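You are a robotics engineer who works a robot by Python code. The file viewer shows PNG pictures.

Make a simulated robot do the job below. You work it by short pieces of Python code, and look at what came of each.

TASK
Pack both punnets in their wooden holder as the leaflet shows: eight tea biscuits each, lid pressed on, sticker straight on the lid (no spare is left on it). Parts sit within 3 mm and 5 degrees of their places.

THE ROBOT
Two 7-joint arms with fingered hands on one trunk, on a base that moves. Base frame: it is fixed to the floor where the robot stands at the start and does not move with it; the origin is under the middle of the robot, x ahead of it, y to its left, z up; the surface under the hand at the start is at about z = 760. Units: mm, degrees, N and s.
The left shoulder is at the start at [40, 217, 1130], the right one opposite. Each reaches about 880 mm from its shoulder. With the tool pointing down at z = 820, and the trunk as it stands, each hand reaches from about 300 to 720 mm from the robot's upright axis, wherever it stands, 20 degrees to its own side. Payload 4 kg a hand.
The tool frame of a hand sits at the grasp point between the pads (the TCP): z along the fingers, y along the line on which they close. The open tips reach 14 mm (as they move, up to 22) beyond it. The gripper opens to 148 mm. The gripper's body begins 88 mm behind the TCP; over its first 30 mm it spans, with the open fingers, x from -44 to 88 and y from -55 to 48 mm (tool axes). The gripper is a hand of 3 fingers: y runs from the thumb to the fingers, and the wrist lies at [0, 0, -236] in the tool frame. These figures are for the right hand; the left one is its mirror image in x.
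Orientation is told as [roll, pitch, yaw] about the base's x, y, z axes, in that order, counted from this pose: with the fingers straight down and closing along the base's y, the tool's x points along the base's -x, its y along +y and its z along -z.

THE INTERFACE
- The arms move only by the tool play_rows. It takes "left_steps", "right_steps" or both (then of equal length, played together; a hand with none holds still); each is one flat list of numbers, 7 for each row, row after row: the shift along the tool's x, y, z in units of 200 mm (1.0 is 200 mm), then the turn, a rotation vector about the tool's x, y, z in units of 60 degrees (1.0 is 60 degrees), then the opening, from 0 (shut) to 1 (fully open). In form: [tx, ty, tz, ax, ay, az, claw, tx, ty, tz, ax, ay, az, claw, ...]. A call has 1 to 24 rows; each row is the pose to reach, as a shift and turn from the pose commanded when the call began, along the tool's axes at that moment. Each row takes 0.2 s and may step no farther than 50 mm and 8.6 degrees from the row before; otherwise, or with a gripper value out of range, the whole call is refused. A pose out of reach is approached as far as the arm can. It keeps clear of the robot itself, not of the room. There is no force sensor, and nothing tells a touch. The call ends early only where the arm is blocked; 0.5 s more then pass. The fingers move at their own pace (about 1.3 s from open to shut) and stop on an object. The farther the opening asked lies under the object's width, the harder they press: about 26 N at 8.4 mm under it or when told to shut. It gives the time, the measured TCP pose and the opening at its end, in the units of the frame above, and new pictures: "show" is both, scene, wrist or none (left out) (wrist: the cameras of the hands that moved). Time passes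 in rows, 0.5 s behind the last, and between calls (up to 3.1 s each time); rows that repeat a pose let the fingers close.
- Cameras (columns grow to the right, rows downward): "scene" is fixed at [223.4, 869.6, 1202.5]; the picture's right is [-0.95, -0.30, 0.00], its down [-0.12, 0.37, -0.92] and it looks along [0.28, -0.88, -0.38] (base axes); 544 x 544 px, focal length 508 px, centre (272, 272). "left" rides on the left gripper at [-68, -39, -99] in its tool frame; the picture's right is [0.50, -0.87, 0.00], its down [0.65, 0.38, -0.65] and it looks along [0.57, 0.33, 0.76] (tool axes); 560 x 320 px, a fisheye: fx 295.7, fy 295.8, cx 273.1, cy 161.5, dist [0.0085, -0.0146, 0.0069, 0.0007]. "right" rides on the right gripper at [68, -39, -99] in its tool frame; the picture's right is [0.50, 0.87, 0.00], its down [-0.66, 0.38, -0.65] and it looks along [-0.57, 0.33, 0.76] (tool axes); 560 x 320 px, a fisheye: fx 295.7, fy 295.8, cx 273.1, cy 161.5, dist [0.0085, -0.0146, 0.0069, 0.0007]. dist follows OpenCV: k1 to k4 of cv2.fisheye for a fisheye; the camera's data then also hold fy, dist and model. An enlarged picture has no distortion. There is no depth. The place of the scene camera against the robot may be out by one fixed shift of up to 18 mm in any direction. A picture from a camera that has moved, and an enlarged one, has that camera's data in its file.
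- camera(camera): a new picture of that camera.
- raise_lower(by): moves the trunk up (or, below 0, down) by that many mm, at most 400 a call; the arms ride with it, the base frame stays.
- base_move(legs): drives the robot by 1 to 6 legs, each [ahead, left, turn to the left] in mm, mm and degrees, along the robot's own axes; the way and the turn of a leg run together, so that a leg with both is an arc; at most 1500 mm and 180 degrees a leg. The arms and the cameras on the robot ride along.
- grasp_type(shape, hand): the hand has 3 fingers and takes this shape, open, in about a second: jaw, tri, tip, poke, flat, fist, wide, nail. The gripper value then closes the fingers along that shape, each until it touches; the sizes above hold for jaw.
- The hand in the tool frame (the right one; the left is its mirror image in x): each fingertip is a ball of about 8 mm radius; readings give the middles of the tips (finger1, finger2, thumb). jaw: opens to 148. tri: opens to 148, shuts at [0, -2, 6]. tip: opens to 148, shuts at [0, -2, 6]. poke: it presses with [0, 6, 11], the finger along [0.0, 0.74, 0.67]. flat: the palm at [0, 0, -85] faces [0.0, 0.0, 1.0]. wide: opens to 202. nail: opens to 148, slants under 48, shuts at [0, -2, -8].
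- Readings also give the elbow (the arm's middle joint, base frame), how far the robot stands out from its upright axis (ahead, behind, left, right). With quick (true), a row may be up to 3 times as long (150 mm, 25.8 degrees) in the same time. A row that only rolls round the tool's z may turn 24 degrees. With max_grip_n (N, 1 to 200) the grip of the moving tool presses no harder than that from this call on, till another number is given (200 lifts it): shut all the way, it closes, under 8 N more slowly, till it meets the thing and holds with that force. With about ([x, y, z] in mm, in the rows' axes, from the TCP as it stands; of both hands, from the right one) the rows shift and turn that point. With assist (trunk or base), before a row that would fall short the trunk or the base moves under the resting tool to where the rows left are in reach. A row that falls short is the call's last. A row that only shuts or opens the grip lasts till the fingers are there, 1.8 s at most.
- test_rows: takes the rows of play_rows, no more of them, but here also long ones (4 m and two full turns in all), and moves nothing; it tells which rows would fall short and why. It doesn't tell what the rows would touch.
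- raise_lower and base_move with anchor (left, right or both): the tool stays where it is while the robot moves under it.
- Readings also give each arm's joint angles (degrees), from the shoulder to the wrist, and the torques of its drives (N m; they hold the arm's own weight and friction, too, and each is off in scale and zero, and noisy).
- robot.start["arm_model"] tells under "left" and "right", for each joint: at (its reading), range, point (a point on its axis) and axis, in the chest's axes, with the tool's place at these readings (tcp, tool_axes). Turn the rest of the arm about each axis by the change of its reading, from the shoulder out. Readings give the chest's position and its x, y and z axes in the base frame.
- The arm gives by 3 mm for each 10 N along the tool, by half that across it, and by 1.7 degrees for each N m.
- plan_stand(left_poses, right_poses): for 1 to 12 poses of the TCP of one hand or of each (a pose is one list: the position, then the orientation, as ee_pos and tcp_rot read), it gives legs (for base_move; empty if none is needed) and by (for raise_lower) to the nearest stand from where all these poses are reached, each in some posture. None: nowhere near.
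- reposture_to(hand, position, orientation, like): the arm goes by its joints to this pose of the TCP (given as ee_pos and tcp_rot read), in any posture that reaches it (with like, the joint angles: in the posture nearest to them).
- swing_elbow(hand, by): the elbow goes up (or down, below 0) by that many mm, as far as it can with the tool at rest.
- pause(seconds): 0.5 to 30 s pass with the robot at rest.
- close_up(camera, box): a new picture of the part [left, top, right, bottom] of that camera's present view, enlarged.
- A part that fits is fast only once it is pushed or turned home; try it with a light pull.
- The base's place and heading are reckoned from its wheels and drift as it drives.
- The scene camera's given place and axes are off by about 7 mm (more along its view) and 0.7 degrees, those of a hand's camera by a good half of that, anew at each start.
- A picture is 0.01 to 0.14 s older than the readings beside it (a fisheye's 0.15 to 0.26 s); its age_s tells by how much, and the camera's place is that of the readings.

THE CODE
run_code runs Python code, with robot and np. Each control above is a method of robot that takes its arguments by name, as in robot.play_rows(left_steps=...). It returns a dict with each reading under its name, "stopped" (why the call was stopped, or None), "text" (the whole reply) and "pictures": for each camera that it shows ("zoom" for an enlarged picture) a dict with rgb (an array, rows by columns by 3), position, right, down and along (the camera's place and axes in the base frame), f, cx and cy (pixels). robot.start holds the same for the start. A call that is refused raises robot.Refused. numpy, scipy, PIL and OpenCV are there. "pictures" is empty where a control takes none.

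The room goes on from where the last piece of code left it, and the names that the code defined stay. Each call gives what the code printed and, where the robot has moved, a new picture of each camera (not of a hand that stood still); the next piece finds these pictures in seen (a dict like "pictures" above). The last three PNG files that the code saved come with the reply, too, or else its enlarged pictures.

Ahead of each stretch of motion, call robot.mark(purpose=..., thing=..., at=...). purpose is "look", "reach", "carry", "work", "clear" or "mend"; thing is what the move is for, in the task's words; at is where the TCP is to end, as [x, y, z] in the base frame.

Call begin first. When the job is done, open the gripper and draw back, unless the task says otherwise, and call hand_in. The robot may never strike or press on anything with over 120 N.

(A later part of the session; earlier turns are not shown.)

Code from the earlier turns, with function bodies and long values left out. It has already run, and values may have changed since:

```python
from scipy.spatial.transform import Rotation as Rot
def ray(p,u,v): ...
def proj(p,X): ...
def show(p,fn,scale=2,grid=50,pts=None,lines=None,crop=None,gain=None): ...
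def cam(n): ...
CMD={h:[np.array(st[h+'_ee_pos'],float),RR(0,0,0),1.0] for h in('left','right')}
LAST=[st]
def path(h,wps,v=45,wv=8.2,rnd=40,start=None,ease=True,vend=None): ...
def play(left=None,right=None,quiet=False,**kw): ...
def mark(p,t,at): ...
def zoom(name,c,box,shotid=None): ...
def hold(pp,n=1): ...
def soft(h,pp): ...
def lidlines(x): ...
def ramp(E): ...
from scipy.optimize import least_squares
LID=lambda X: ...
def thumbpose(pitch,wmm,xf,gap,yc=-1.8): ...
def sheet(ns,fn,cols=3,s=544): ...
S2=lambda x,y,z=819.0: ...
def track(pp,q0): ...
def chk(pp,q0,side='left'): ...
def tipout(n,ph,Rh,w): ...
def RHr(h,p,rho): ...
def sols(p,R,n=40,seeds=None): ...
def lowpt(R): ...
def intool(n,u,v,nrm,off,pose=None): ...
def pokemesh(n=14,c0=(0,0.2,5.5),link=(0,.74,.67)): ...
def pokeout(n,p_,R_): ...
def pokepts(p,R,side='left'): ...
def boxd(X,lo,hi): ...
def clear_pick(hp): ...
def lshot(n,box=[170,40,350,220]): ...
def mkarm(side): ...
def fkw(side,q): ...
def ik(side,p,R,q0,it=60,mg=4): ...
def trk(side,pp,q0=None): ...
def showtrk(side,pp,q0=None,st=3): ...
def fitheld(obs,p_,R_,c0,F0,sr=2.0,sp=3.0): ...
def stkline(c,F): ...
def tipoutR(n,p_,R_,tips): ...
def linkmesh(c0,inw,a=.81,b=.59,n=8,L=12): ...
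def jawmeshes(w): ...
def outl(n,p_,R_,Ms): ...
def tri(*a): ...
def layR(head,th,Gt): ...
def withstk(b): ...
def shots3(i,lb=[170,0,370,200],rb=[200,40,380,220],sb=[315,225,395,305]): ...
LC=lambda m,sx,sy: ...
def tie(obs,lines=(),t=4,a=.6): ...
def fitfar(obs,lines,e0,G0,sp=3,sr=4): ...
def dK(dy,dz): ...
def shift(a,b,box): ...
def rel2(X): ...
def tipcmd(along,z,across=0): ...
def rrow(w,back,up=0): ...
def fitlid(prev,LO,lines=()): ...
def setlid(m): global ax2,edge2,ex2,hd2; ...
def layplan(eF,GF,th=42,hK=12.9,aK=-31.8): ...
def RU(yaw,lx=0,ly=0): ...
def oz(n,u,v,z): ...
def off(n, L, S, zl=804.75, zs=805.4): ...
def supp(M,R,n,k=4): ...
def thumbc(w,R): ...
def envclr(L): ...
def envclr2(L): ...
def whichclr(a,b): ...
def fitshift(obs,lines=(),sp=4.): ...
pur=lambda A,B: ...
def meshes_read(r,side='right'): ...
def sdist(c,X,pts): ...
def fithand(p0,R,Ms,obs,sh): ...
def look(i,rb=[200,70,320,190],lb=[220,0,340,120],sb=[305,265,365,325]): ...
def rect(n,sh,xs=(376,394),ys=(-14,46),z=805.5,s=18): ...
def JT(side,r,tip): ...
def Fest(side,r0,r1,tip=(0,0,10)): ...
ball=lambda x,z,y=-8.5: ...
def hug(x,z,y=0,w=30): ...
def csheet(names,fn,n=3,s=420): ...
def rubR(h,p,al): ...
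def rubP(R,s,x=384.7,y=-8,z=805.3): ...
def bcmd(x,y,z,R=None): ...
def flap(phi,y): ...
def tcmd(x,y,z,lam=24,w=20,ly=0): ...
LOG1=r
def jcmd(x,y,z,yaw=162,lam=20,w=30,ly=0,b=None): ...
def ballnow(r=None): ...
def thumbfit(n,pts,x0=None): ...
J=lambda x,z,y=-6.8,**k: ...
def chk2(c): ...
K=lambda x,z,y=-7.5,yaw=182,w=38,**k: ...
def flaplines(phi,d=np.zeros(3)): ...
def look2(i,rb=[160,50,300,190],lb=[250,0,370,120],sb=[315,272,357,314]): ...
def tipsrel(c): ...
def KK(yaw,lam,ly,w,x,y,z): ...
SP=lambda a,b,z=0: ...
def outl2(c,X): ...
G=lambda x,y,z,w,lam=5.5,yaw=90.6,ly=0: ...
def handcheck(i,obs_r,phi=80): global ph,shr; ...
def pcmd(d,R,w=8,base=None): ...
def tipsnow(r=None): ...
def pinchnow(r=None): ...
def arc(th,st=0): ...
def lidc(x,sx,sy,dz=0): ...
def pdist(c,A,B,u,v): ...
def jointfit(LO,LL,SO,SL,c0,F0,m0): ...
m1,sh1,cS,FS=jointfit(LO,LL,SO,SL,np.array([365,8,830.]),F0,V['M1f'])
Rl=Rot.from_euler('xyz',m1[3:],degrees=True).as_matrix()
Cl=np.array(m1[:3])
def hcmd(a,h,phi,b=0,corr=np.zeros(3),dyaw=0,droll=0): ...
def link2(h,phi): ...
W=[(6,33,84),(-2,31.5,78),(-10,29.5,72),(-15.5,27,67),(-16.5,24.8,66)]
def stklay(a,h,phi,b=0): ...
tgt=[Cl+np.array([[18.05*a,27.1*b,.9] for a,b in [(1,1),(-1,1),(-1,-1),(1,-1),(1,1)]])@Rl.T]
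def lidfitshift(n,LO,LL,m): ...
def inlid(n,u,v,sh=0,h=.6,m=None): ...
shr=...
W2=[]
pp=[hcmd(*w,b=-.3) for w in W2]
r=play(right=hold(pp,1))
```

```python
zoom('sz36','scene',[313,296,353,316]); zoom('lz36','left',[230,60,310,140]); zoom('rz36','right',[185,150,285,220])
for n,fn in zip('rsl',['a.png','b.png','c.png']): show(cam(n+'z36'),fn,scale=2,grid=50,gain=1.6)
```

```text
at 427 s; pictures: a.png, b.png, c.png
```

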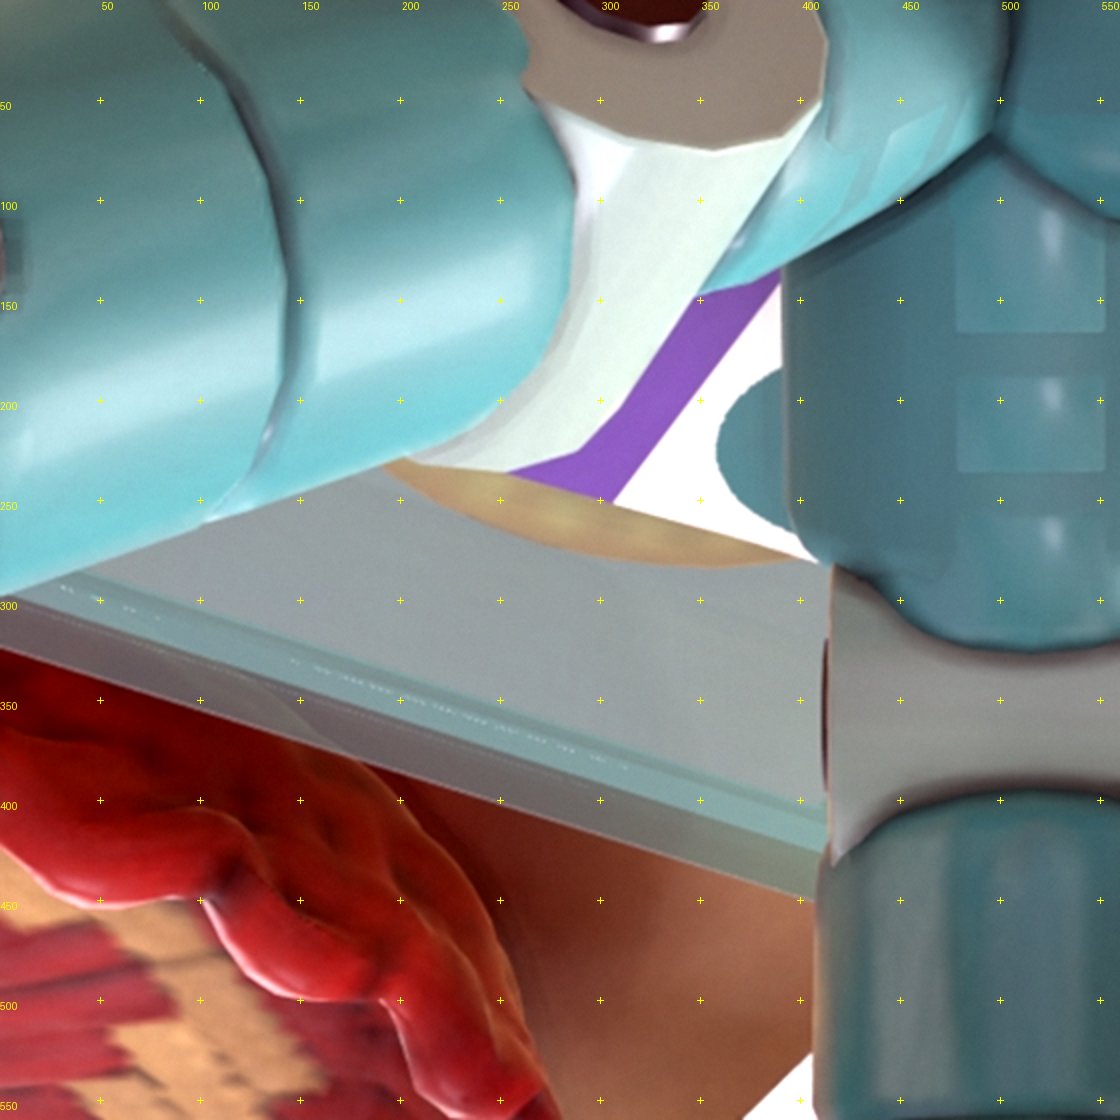

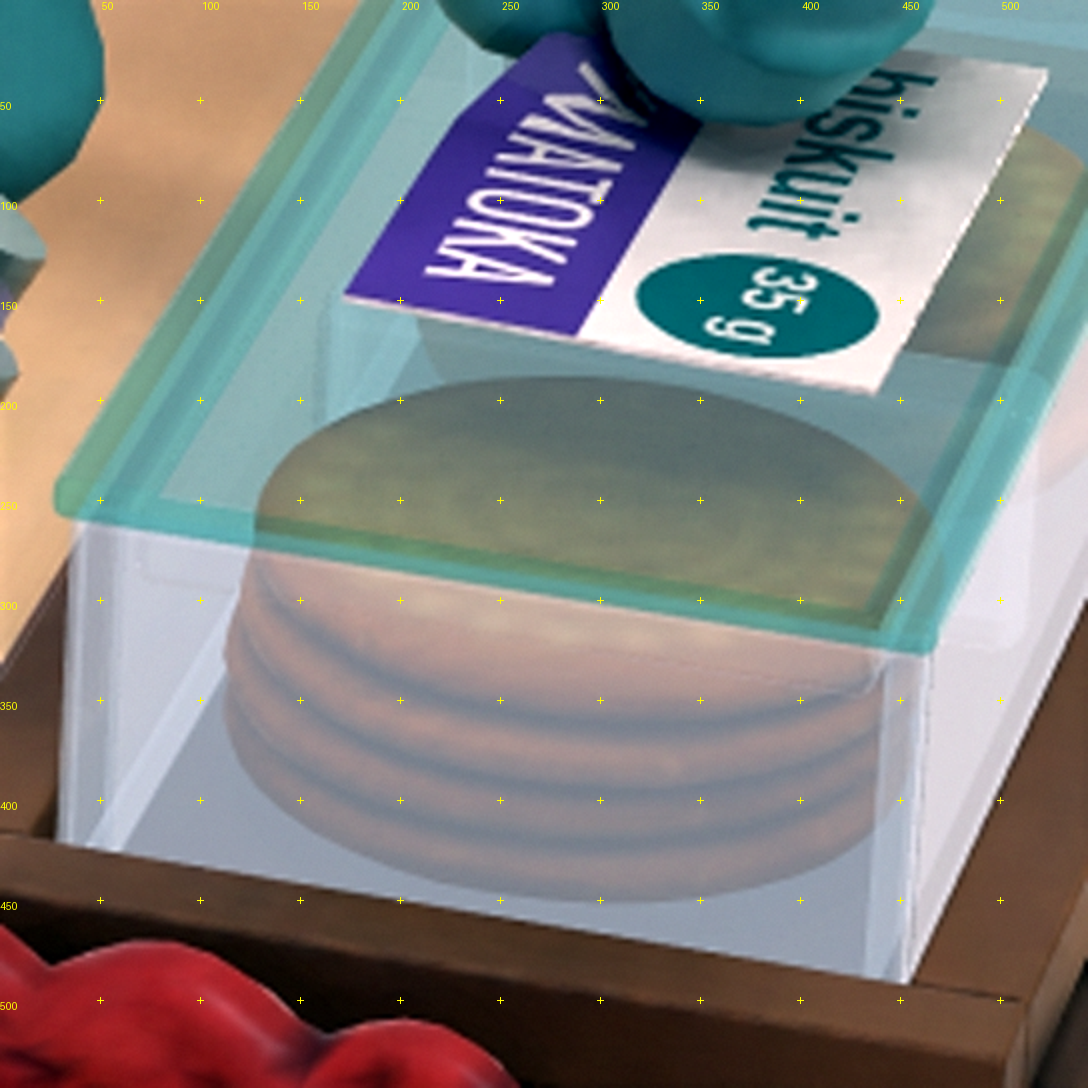

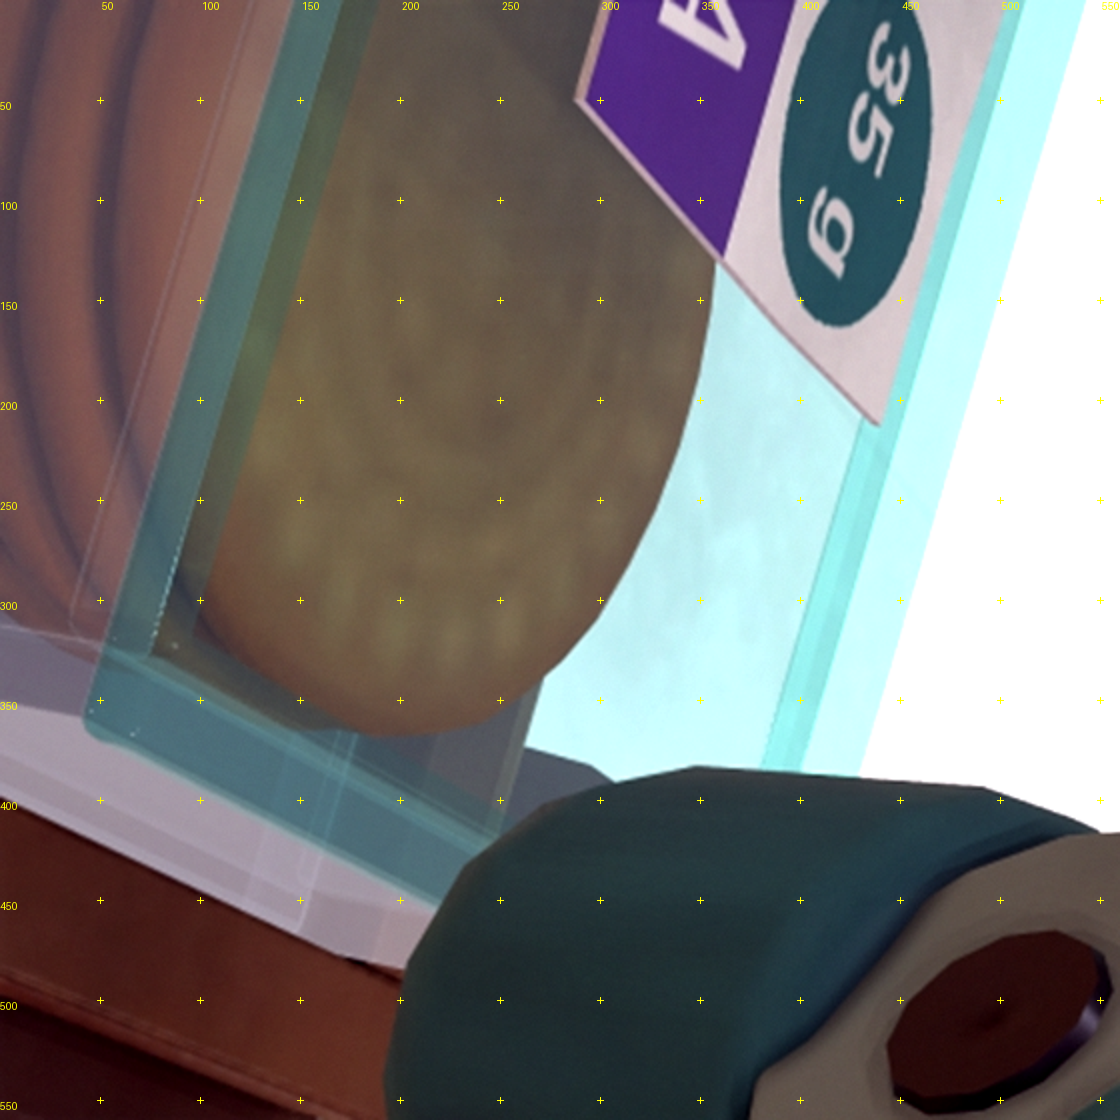

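```python
def triin(obs,m=None):
    m=m1 if m is None else m; Rm=Rot.from_euler('xyz',m[3:],degrees=True).as_matrix()
    def f(x):
        r=[]
        for n,u,v,sh in obs: X=m[:3]+Rm@x+sh; c=cam(n); r+=list((proj(c,X)[0]-[u/2,v/2])*np.linalg.norm(X-c['position'])/c['f'])
        return r
    s=least_squares(f,np.zeros(3)); return s.x.round(2),np.round(s.fun,1)
ss=fitshift([('sz36',lidc(m1,1,1),55,484),('sz36',lidc(m1,-1,1),940,621),('sz36',lidc(m1,1,1,-3),53,516),('sz36',lidc(m1,-1,1,-3),937,655),('sz35',lidc(m1,-1,-1),1002,312)],[('sz36',lidc(m1,1,1),lidc(m1,1,-1),361,0)],sp=.5)
sl_=fitshift([('lz36',lidc(m1,1,1,-3),82,728),('lz36',lidc(m1,1,1),131,742)],[('lz36',lidc(m1,1,1,-3),lidc(m1,1,-1,-3),293,0),('lz36',lidc(m1,-1,1),lidc(m1,-1,-1),861,776),('lz36',lidc(m1,-1,1),lidc(m1,-1,-1),1086,0),('lz36',lidc(m1,1,1,-3),lidc(m1,-1,1,-3),440,905)],sp=1.5)
sr_=fitshift([('rz35',lidc(m1,1,-1,-3),553,160),('rz35',lidc(m1,-1,-1),1104,518)],[('rz36',lidc(m1,1,1),lidc(m1,-1,1),0,648),('rz36',lidc(m1,1,1),lidc(m1,-1,1),812,899),('rz35',lidc(m1,-1,1),lidc(m1,-1,-1),725,903)],sp=1.5)
print('P1',triin([('sz36',876,388,ss),('lz36',880,423,sl_)]))
print('Q',triin([('sz36',343,294,ss),('lz36',584,99,sl_)]))
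print('M',triin([('sz36',577,335,ss),('lz36',723,257,sl_),('rz36',613,502,sr_)]))
print('P2',inlid('sz36',1047,69,ss,h=.9),'Hh',inlid('rz35',595,629,sr_,h=1.2))
```

```text
shift [0.45 0.09 0.46] res mm [ 0.61 -0.18 -0.43 -0.07  0.63  0.44 -0.44  0.45 -0.25 -0.52  0.  ]
shift [ 0.16 -0.63 -0.12] res mm [-0.22 -0.11  0.19 -0.18 -0.18  0.23 -0.23 -0.34]
shift [ 1.29 -1.53  1.41] res mm [ 0.06  0.19  0.28  0.11  0.21 -0.26  0.41]
P1 (array([-18.31,  27.44,   0.67]), array([ 0.2, -0.4, -0.4,  0.1]))
Q (array([17.14, 27.25,  2.31]), array([ 0.7, -1.1, -1.2,  0.2]))
M (array([ 1.46, 27.6 ,  1.74]), array([ 0.4, -0.8, -0.5,  0.4, -0.1, -0.4]))
P2 [-19.09 -24.34   0.9 ] Hh [  5.01 -26.08   1.2 ]
at 427 s; pictures: none, as the robot has not moved
```

```python
import inspect
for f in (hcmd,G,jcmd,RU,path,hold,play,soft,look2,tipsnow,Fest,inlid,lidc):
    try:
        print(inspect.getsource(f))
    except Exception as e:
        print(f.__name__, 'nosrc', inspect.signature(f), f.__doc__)
print(CMD)
print({k:LAST[k] for k in LAST if k not in('pictures','text')})
```

```text
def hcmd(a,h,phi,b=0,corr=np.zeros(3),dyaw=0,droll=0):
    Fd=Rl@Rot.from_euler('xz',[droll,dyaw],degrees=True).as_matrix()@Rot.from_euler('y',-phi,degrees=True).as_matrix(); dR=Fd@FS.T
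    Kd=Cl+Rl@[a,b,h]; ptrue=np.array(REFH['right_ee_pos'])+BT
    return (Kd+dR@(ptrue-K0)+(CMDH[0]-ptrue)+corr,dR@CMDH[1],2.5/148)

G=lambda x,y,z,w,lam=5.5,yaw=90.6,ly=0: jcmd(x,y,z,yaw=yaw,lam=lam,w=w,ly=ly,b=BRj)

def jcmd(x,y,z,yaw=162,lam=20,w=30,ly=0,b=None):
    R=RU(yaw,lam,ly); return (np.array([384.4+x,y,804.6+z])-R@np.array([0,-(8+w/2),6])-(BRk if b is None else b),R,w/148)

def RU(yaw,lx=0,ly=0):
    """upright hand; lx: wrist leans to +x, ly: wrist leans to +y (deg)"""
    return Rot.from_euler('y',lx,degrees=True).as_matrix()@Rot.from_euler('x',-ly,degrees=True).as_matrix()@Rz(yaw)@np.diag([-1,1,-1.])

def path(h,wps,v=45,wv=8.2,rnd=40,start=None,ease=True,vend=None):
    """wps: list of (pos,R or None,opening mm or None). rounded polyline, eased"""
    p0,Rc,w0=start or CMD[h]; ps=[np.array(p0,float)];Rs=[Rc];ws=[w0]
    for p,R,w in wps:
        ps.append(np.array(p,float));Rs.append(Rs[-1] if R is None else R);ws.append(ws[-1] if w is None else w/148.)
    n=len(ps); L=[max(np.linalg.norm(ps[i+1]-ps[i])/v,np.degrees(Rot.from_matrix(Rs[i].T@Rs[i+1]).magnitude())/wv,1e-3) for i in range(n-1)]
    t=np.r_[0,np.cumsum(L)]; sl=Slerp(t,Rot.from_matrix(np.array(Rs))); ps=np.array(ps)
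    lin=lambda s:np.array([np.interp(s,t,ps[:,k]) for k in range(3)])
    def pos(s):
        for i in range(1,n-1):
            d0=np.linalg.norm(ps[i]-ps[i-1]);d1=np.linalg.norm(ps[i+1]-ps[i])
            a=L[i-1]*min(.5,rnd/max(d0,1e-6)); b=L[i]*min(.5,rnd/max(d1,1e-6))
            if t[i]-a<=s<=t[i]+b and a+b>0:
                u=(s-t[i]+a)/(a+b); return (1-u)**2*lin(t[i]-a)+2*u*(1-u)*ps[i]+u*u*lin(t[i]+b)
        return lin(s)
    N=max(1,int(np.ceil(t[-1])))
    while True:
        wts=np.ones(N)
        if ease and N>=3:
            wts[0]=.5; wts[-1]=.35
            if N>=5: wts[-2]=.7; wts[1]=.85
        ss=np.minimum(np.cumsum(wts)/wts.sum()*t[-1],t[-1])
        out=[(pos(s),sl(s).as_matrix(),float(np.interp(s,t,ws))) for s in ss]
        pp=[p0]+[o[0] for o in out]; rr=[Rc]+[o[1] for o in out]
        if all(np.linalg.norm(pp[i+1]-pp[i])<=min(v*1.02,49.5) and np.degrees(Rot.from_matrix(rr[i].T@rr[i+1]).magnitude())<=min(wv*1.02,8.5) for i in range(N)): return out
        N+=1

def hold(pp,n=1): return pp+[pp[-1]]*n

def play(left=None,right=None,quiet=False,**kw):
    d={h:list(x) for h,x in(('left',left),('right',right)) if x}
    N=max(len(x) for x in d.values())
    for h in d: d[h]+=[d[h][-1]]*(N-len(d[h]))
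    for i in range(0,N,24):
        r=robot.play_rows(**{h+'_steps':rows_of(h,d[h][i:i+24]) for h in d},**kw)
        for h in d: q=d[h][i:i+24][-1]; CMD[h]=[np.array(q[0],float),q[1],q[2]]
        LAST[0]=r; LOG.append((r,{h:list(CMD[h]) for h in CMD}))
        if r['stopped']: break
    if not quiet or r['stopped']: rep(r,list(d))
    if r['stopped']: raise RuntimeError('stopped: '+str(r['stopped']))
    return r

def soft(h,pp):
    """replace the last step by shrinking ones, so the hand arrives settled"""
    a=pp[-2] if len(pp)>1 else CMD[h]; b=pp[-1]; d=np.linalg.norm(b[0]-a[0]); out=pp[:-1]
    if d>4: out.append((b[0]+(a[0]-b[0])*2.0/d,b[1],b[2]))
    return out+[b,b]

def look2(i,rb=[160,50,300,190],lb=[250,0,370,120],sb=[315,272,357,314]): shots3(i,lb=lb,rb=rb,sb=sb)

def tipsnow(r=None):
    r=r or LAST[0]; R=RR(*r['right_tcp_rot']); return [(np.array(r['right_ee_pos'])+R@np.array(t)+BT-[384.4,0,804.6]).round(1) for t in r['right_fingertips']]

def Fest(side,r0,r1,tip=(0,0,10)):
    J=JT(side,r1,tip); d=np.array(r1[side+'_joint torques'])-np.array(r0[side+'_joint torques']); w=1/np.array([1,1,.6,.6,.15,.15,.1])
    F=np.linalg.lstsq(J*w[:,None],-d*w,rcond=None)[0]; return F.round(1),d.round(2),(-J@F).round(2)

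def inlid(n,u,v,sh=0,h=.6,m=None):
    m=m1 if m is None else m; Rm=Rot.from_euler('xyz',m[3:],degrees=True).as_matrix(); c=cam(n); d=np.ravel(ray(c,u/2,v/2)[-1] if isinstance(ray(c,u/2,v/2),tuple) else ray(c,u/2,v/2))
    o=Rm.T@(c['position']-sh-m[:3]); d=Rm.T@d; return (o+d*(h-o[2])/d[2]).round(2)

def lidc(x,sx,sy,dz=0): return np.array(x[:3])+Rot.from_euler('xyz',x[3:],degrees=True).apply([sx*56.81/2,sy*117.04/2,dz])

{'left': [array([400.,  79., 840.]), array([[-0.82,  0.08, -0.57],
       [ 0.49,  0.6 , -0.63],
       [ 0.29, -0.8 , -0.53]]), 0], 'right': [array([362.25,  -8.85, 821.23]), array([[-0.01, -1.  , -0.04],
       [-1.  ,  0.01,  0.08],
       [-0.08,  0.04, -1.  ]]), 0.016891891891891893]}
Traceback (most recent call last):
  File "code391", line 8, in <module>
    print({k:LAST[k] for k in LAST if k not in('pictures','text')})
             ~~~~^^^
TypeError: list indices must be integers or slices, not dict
at 427 s; pictures: none, as the robot has not moved
```

```python
r=LAST[0]
print({k:r[k] for k in r if k not in('pictures','text')})
print(tipsnow())
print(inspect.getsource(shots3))
look2(900)
```

```text
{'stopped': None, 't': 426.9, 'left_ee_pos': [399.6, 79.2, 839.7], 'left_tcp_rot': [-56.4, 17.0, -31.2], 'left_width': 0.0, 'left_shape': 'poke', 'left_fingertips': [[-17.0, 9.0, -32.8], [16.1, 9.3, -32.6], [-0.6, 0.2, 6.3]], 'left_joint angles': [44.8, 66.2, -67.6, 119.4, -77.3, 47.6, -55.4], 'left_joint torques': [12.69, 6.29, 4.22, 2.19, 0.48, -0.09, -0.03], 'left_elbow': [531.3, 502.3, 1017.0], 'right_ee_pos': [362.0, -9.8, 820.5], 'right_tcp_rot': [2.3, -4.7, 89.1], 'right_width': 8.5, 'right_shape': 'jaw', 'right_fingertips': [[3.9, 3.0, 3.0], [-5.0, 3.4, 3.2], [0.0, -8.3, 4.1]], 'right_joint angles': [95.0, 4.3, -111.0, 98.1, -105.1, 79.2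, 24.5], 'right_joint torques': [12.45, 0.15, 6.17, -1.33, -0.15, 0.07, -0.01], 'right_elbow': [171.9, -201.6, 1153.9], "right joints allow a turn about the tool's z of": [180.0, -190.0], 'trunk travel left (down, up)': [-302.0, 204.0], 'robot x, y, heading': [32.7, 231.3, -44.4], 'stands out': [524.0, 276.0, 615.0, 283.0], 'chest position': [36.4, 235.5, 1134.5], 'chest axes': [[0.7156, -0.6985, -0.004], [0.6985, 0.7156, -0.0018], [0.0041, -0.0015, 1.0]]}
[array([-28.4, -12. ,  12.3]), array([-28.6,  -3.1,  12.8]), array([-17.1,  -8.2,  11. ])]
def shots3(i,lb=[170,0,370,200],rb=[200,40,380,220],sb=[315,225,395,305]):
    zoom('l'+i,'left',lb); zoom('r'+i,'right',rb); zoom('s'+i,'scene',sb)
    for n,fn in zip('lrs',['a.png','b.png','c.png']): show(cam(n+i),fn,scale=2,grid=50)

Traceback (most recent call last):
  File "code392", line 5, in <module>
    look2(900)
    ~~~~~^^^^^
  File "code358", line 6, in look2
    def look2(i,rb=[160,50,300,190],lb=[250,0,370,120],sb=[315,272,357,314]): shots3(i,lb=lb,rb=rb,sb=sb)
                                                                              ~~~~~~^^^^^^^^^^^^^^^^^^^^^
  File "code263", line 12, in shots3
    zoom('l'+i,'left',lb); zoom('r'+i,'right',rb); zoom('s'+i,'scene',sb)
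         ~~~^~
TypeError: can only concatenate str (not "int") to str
at 427 s; pictures: none, as the robot has not moved
```

```python
look2('900')
```

```text
at 427 s; pictures: a.png, b.png, c.png
```

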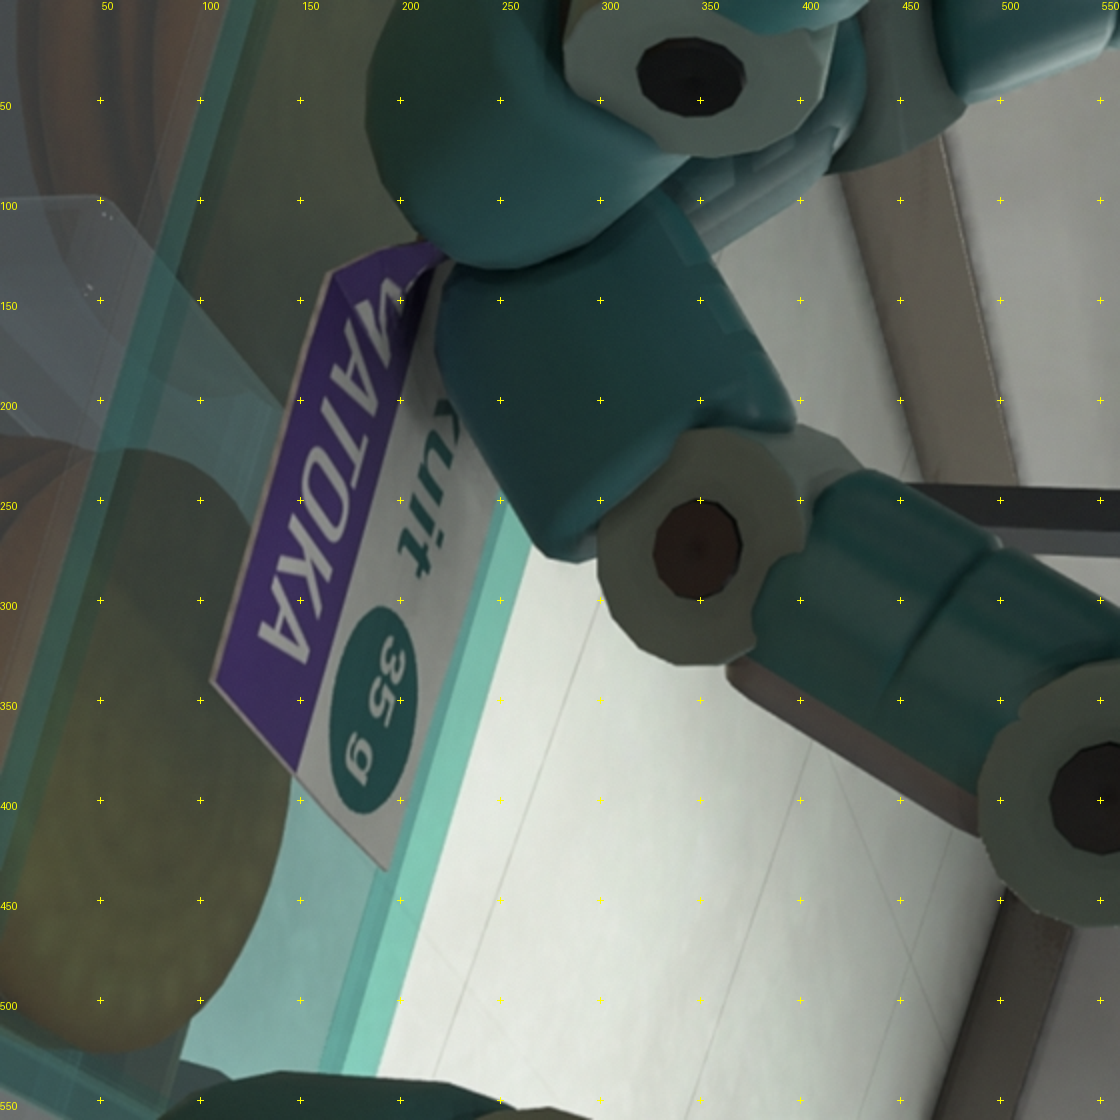

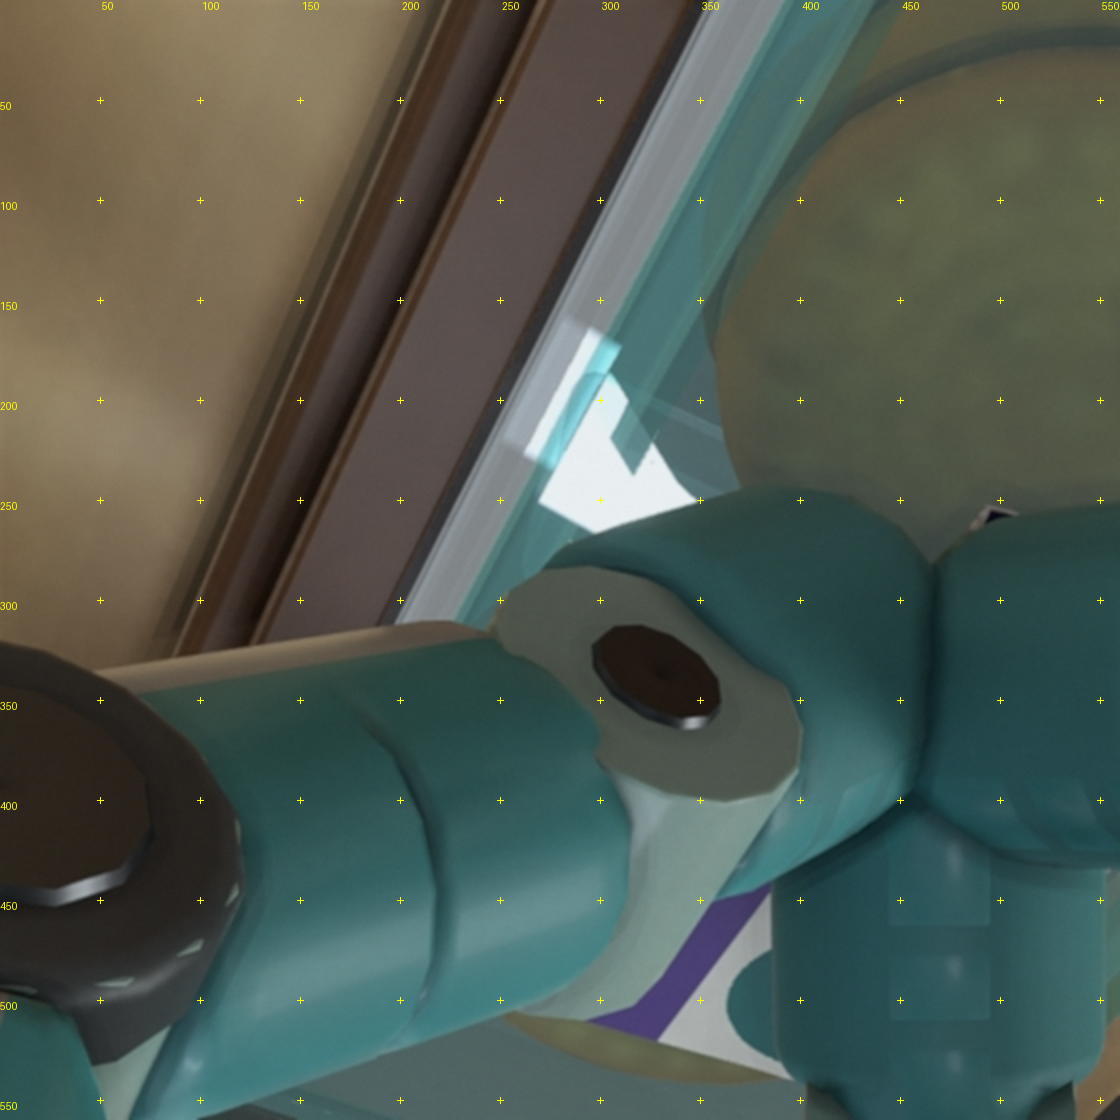

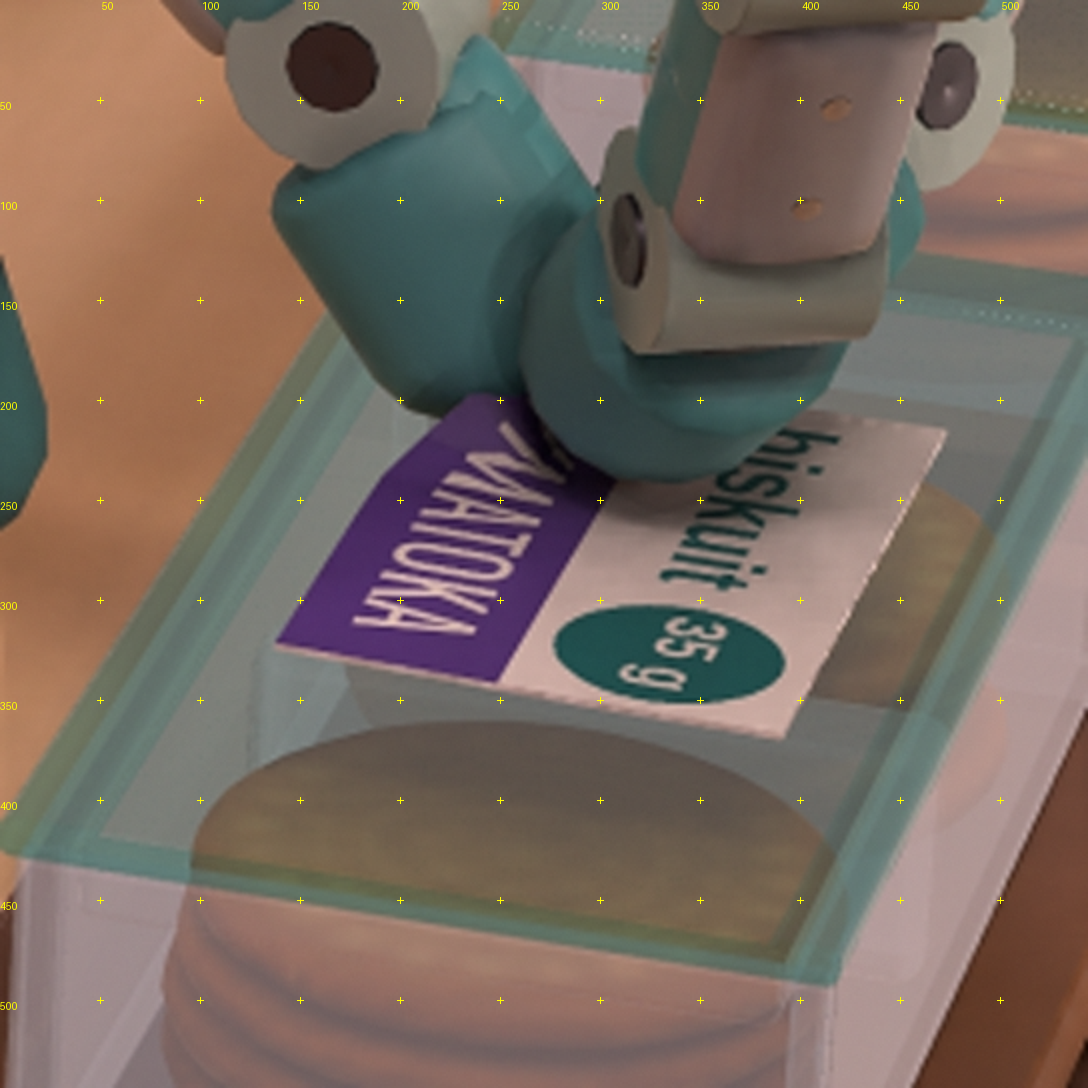

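```python
q=hcmd(5.9,-1.5,86,b=-.3)
print(q[0],CMD['right'][0])
mark('carry','sticker onto lid 1',q[0])
r0=LAST[0]
r=play(right=[q,q])
print(tipsnow(), Fest('right',r0,r))
look2('901')
```

```text
[362.35  -8.86 820.03] [362.25  -8.85 821.23]
right t 427.4 pos [362.1, -10.1, 820.4] err [-0.25 -1.24  0.37] rot [2.3, -4.7, 89.1] w 8.5 tips [[3.9, 3.0, 3.0], [-5.0, 3.4, 3.2], [0.0, -8.3, 4.1]] q [95.0, 4.3, -111.0, 98.0, -105.1, 79.2, 24.5] elb [171.9, -201.6, 1153.9]
[array([-28.3, -12.3,  12.2]), array([-28.5,  -3.4,  12.7]), array([-17. ,  -8.5,  10.9])] (array([-0.9, -0.5,  2.4]), array([-1.29, -0.57, -0.11, -0.16, -0.15, -0.18,  0.02]), array([-0.79, -0.3 , -0.37, -0.1 , -0.12, -0.22, -0.  ]))
at 427 s; pictures: scene, a.png, b.png, c.png
```

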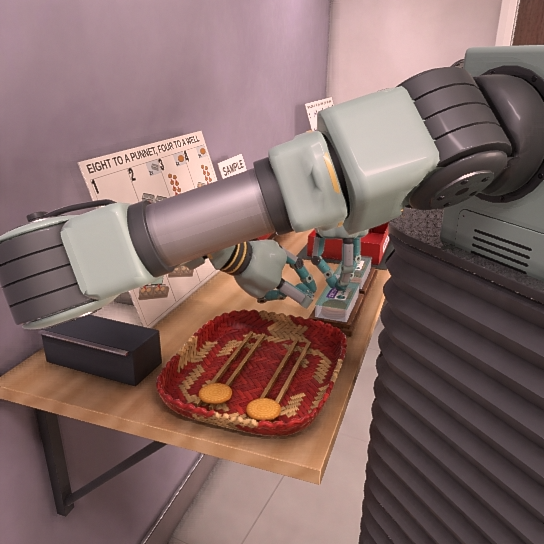

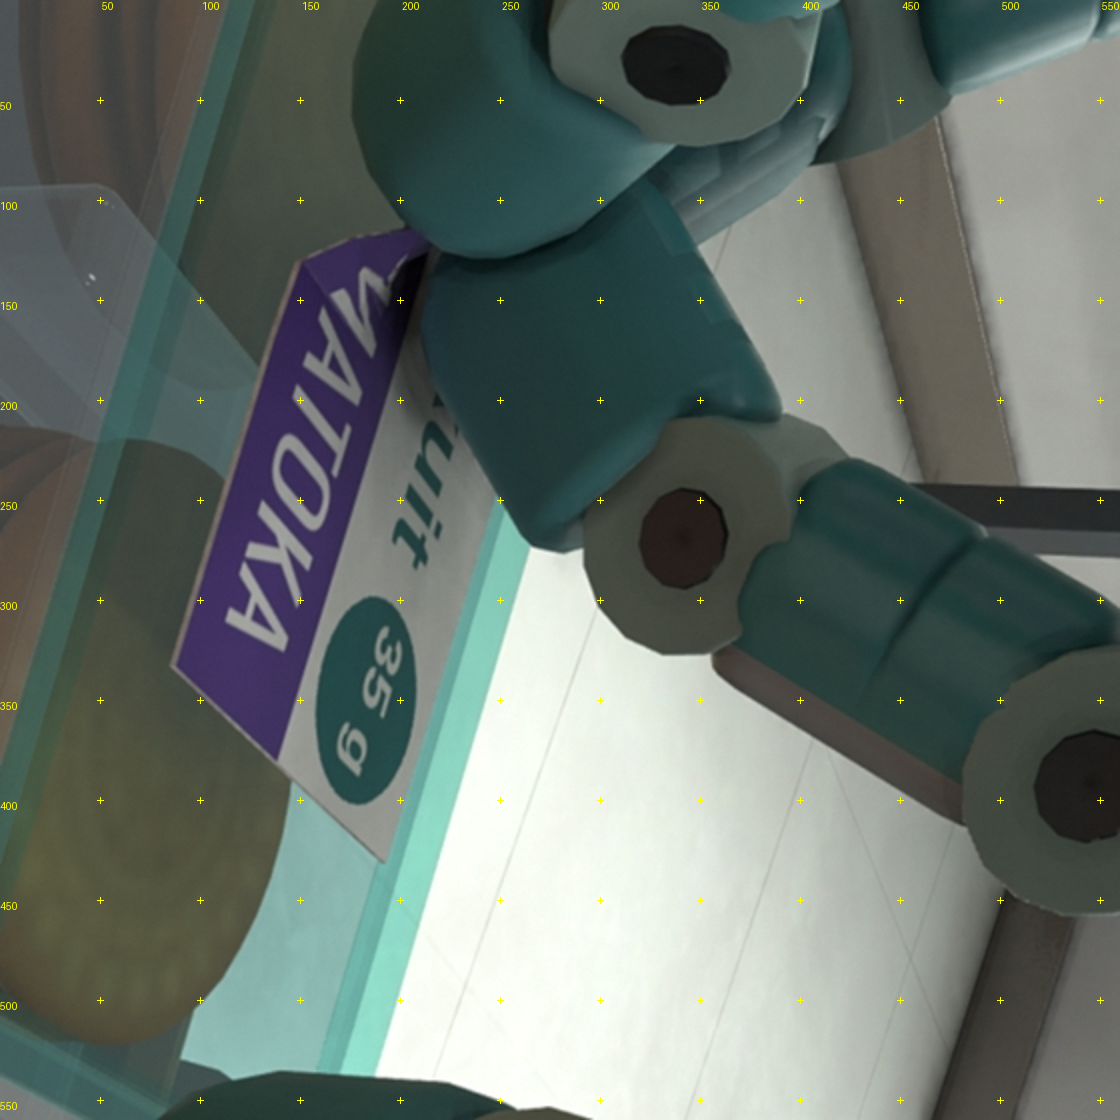

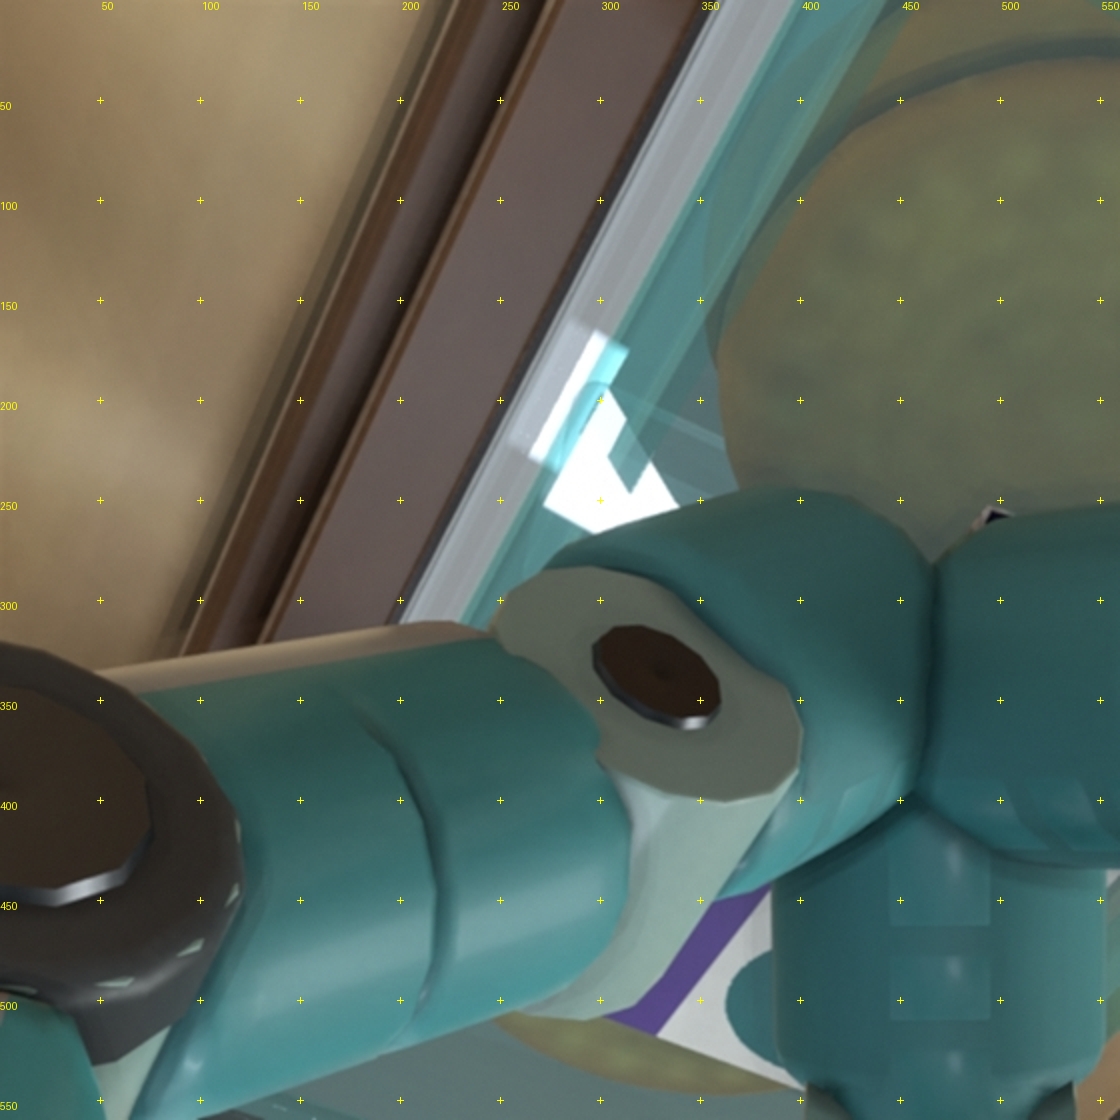

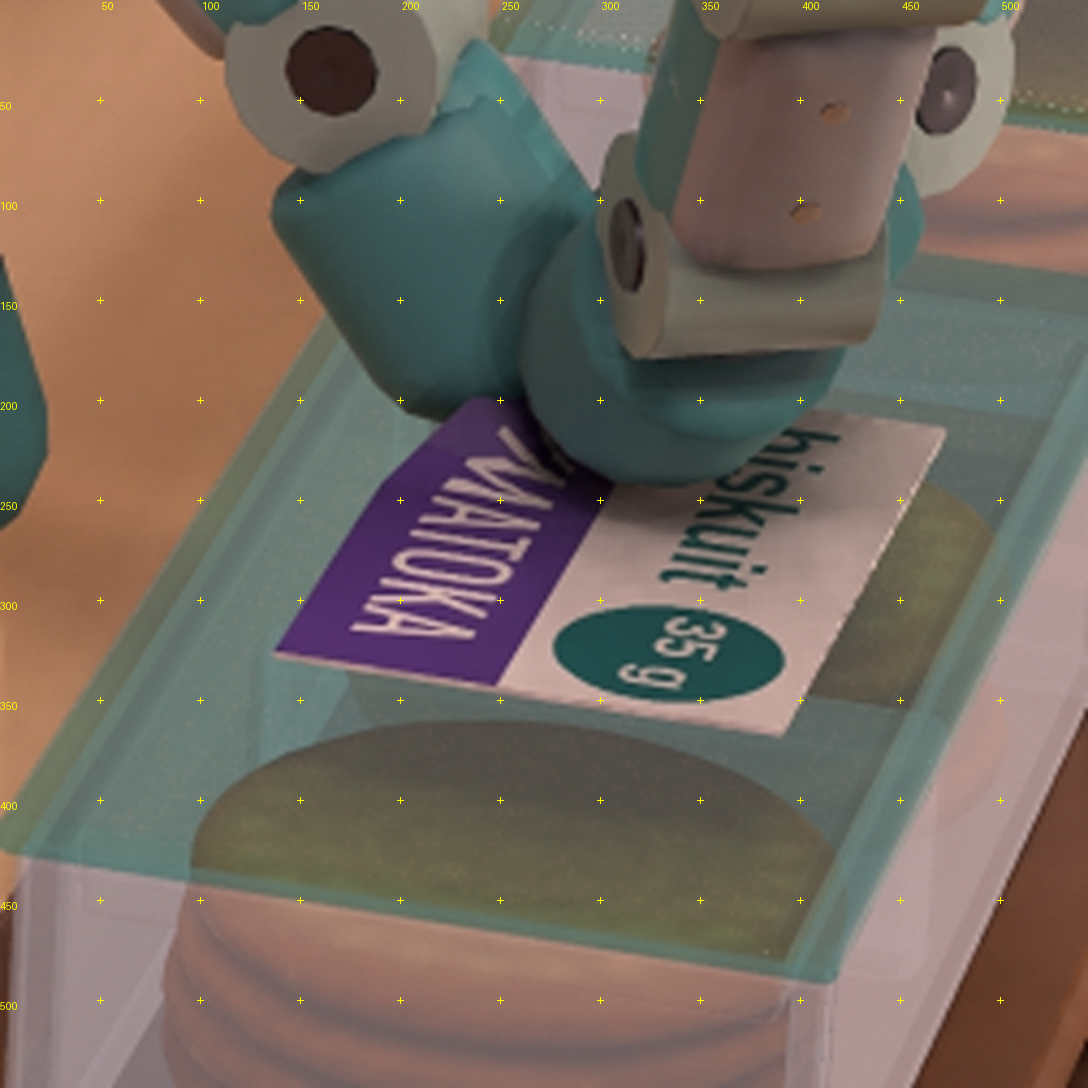

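```python
p,R,w=CMD['right']
mark('clear','sticker on lid 1',p)
r=play(right=[(p,R,30/148)],max_grip_n=1)
print(tipsnow(), Fest('right',r0,r))
look2('902')
```

```text
right t 429.1 pos [362.3, -10.3, 821.8] err [-0.05 -1.44  1.77] rot [2.4, -4.5, 89.1] w 34.0 tips [[19.0, 12.3, 5.1], [-19.0, 10.6, 5.6], [-0.2, -25.9, 5.5]] q [95.2, 4.3, -110.9, 98.2, -105.2, 79.3, 24.6] elb [171.4, -202.5, 1151.4]
[array([-37.7, -27.3,  10.7]), array([-35.4,  10.6,  13.1]), array([ 0.8, -8.6, 10.2])] (array([-0.9, -0.4,  4.1]), array([-1.14, -0.47, -0.93, -0.03, -0.17, -0.23,  0.03]), array([-1.35, -0.32, -0.85, -0.11, -0.17, -0.23, -0.  ]))
at 429 s; pictures: scene, right, a.png, b.png, c.png
```

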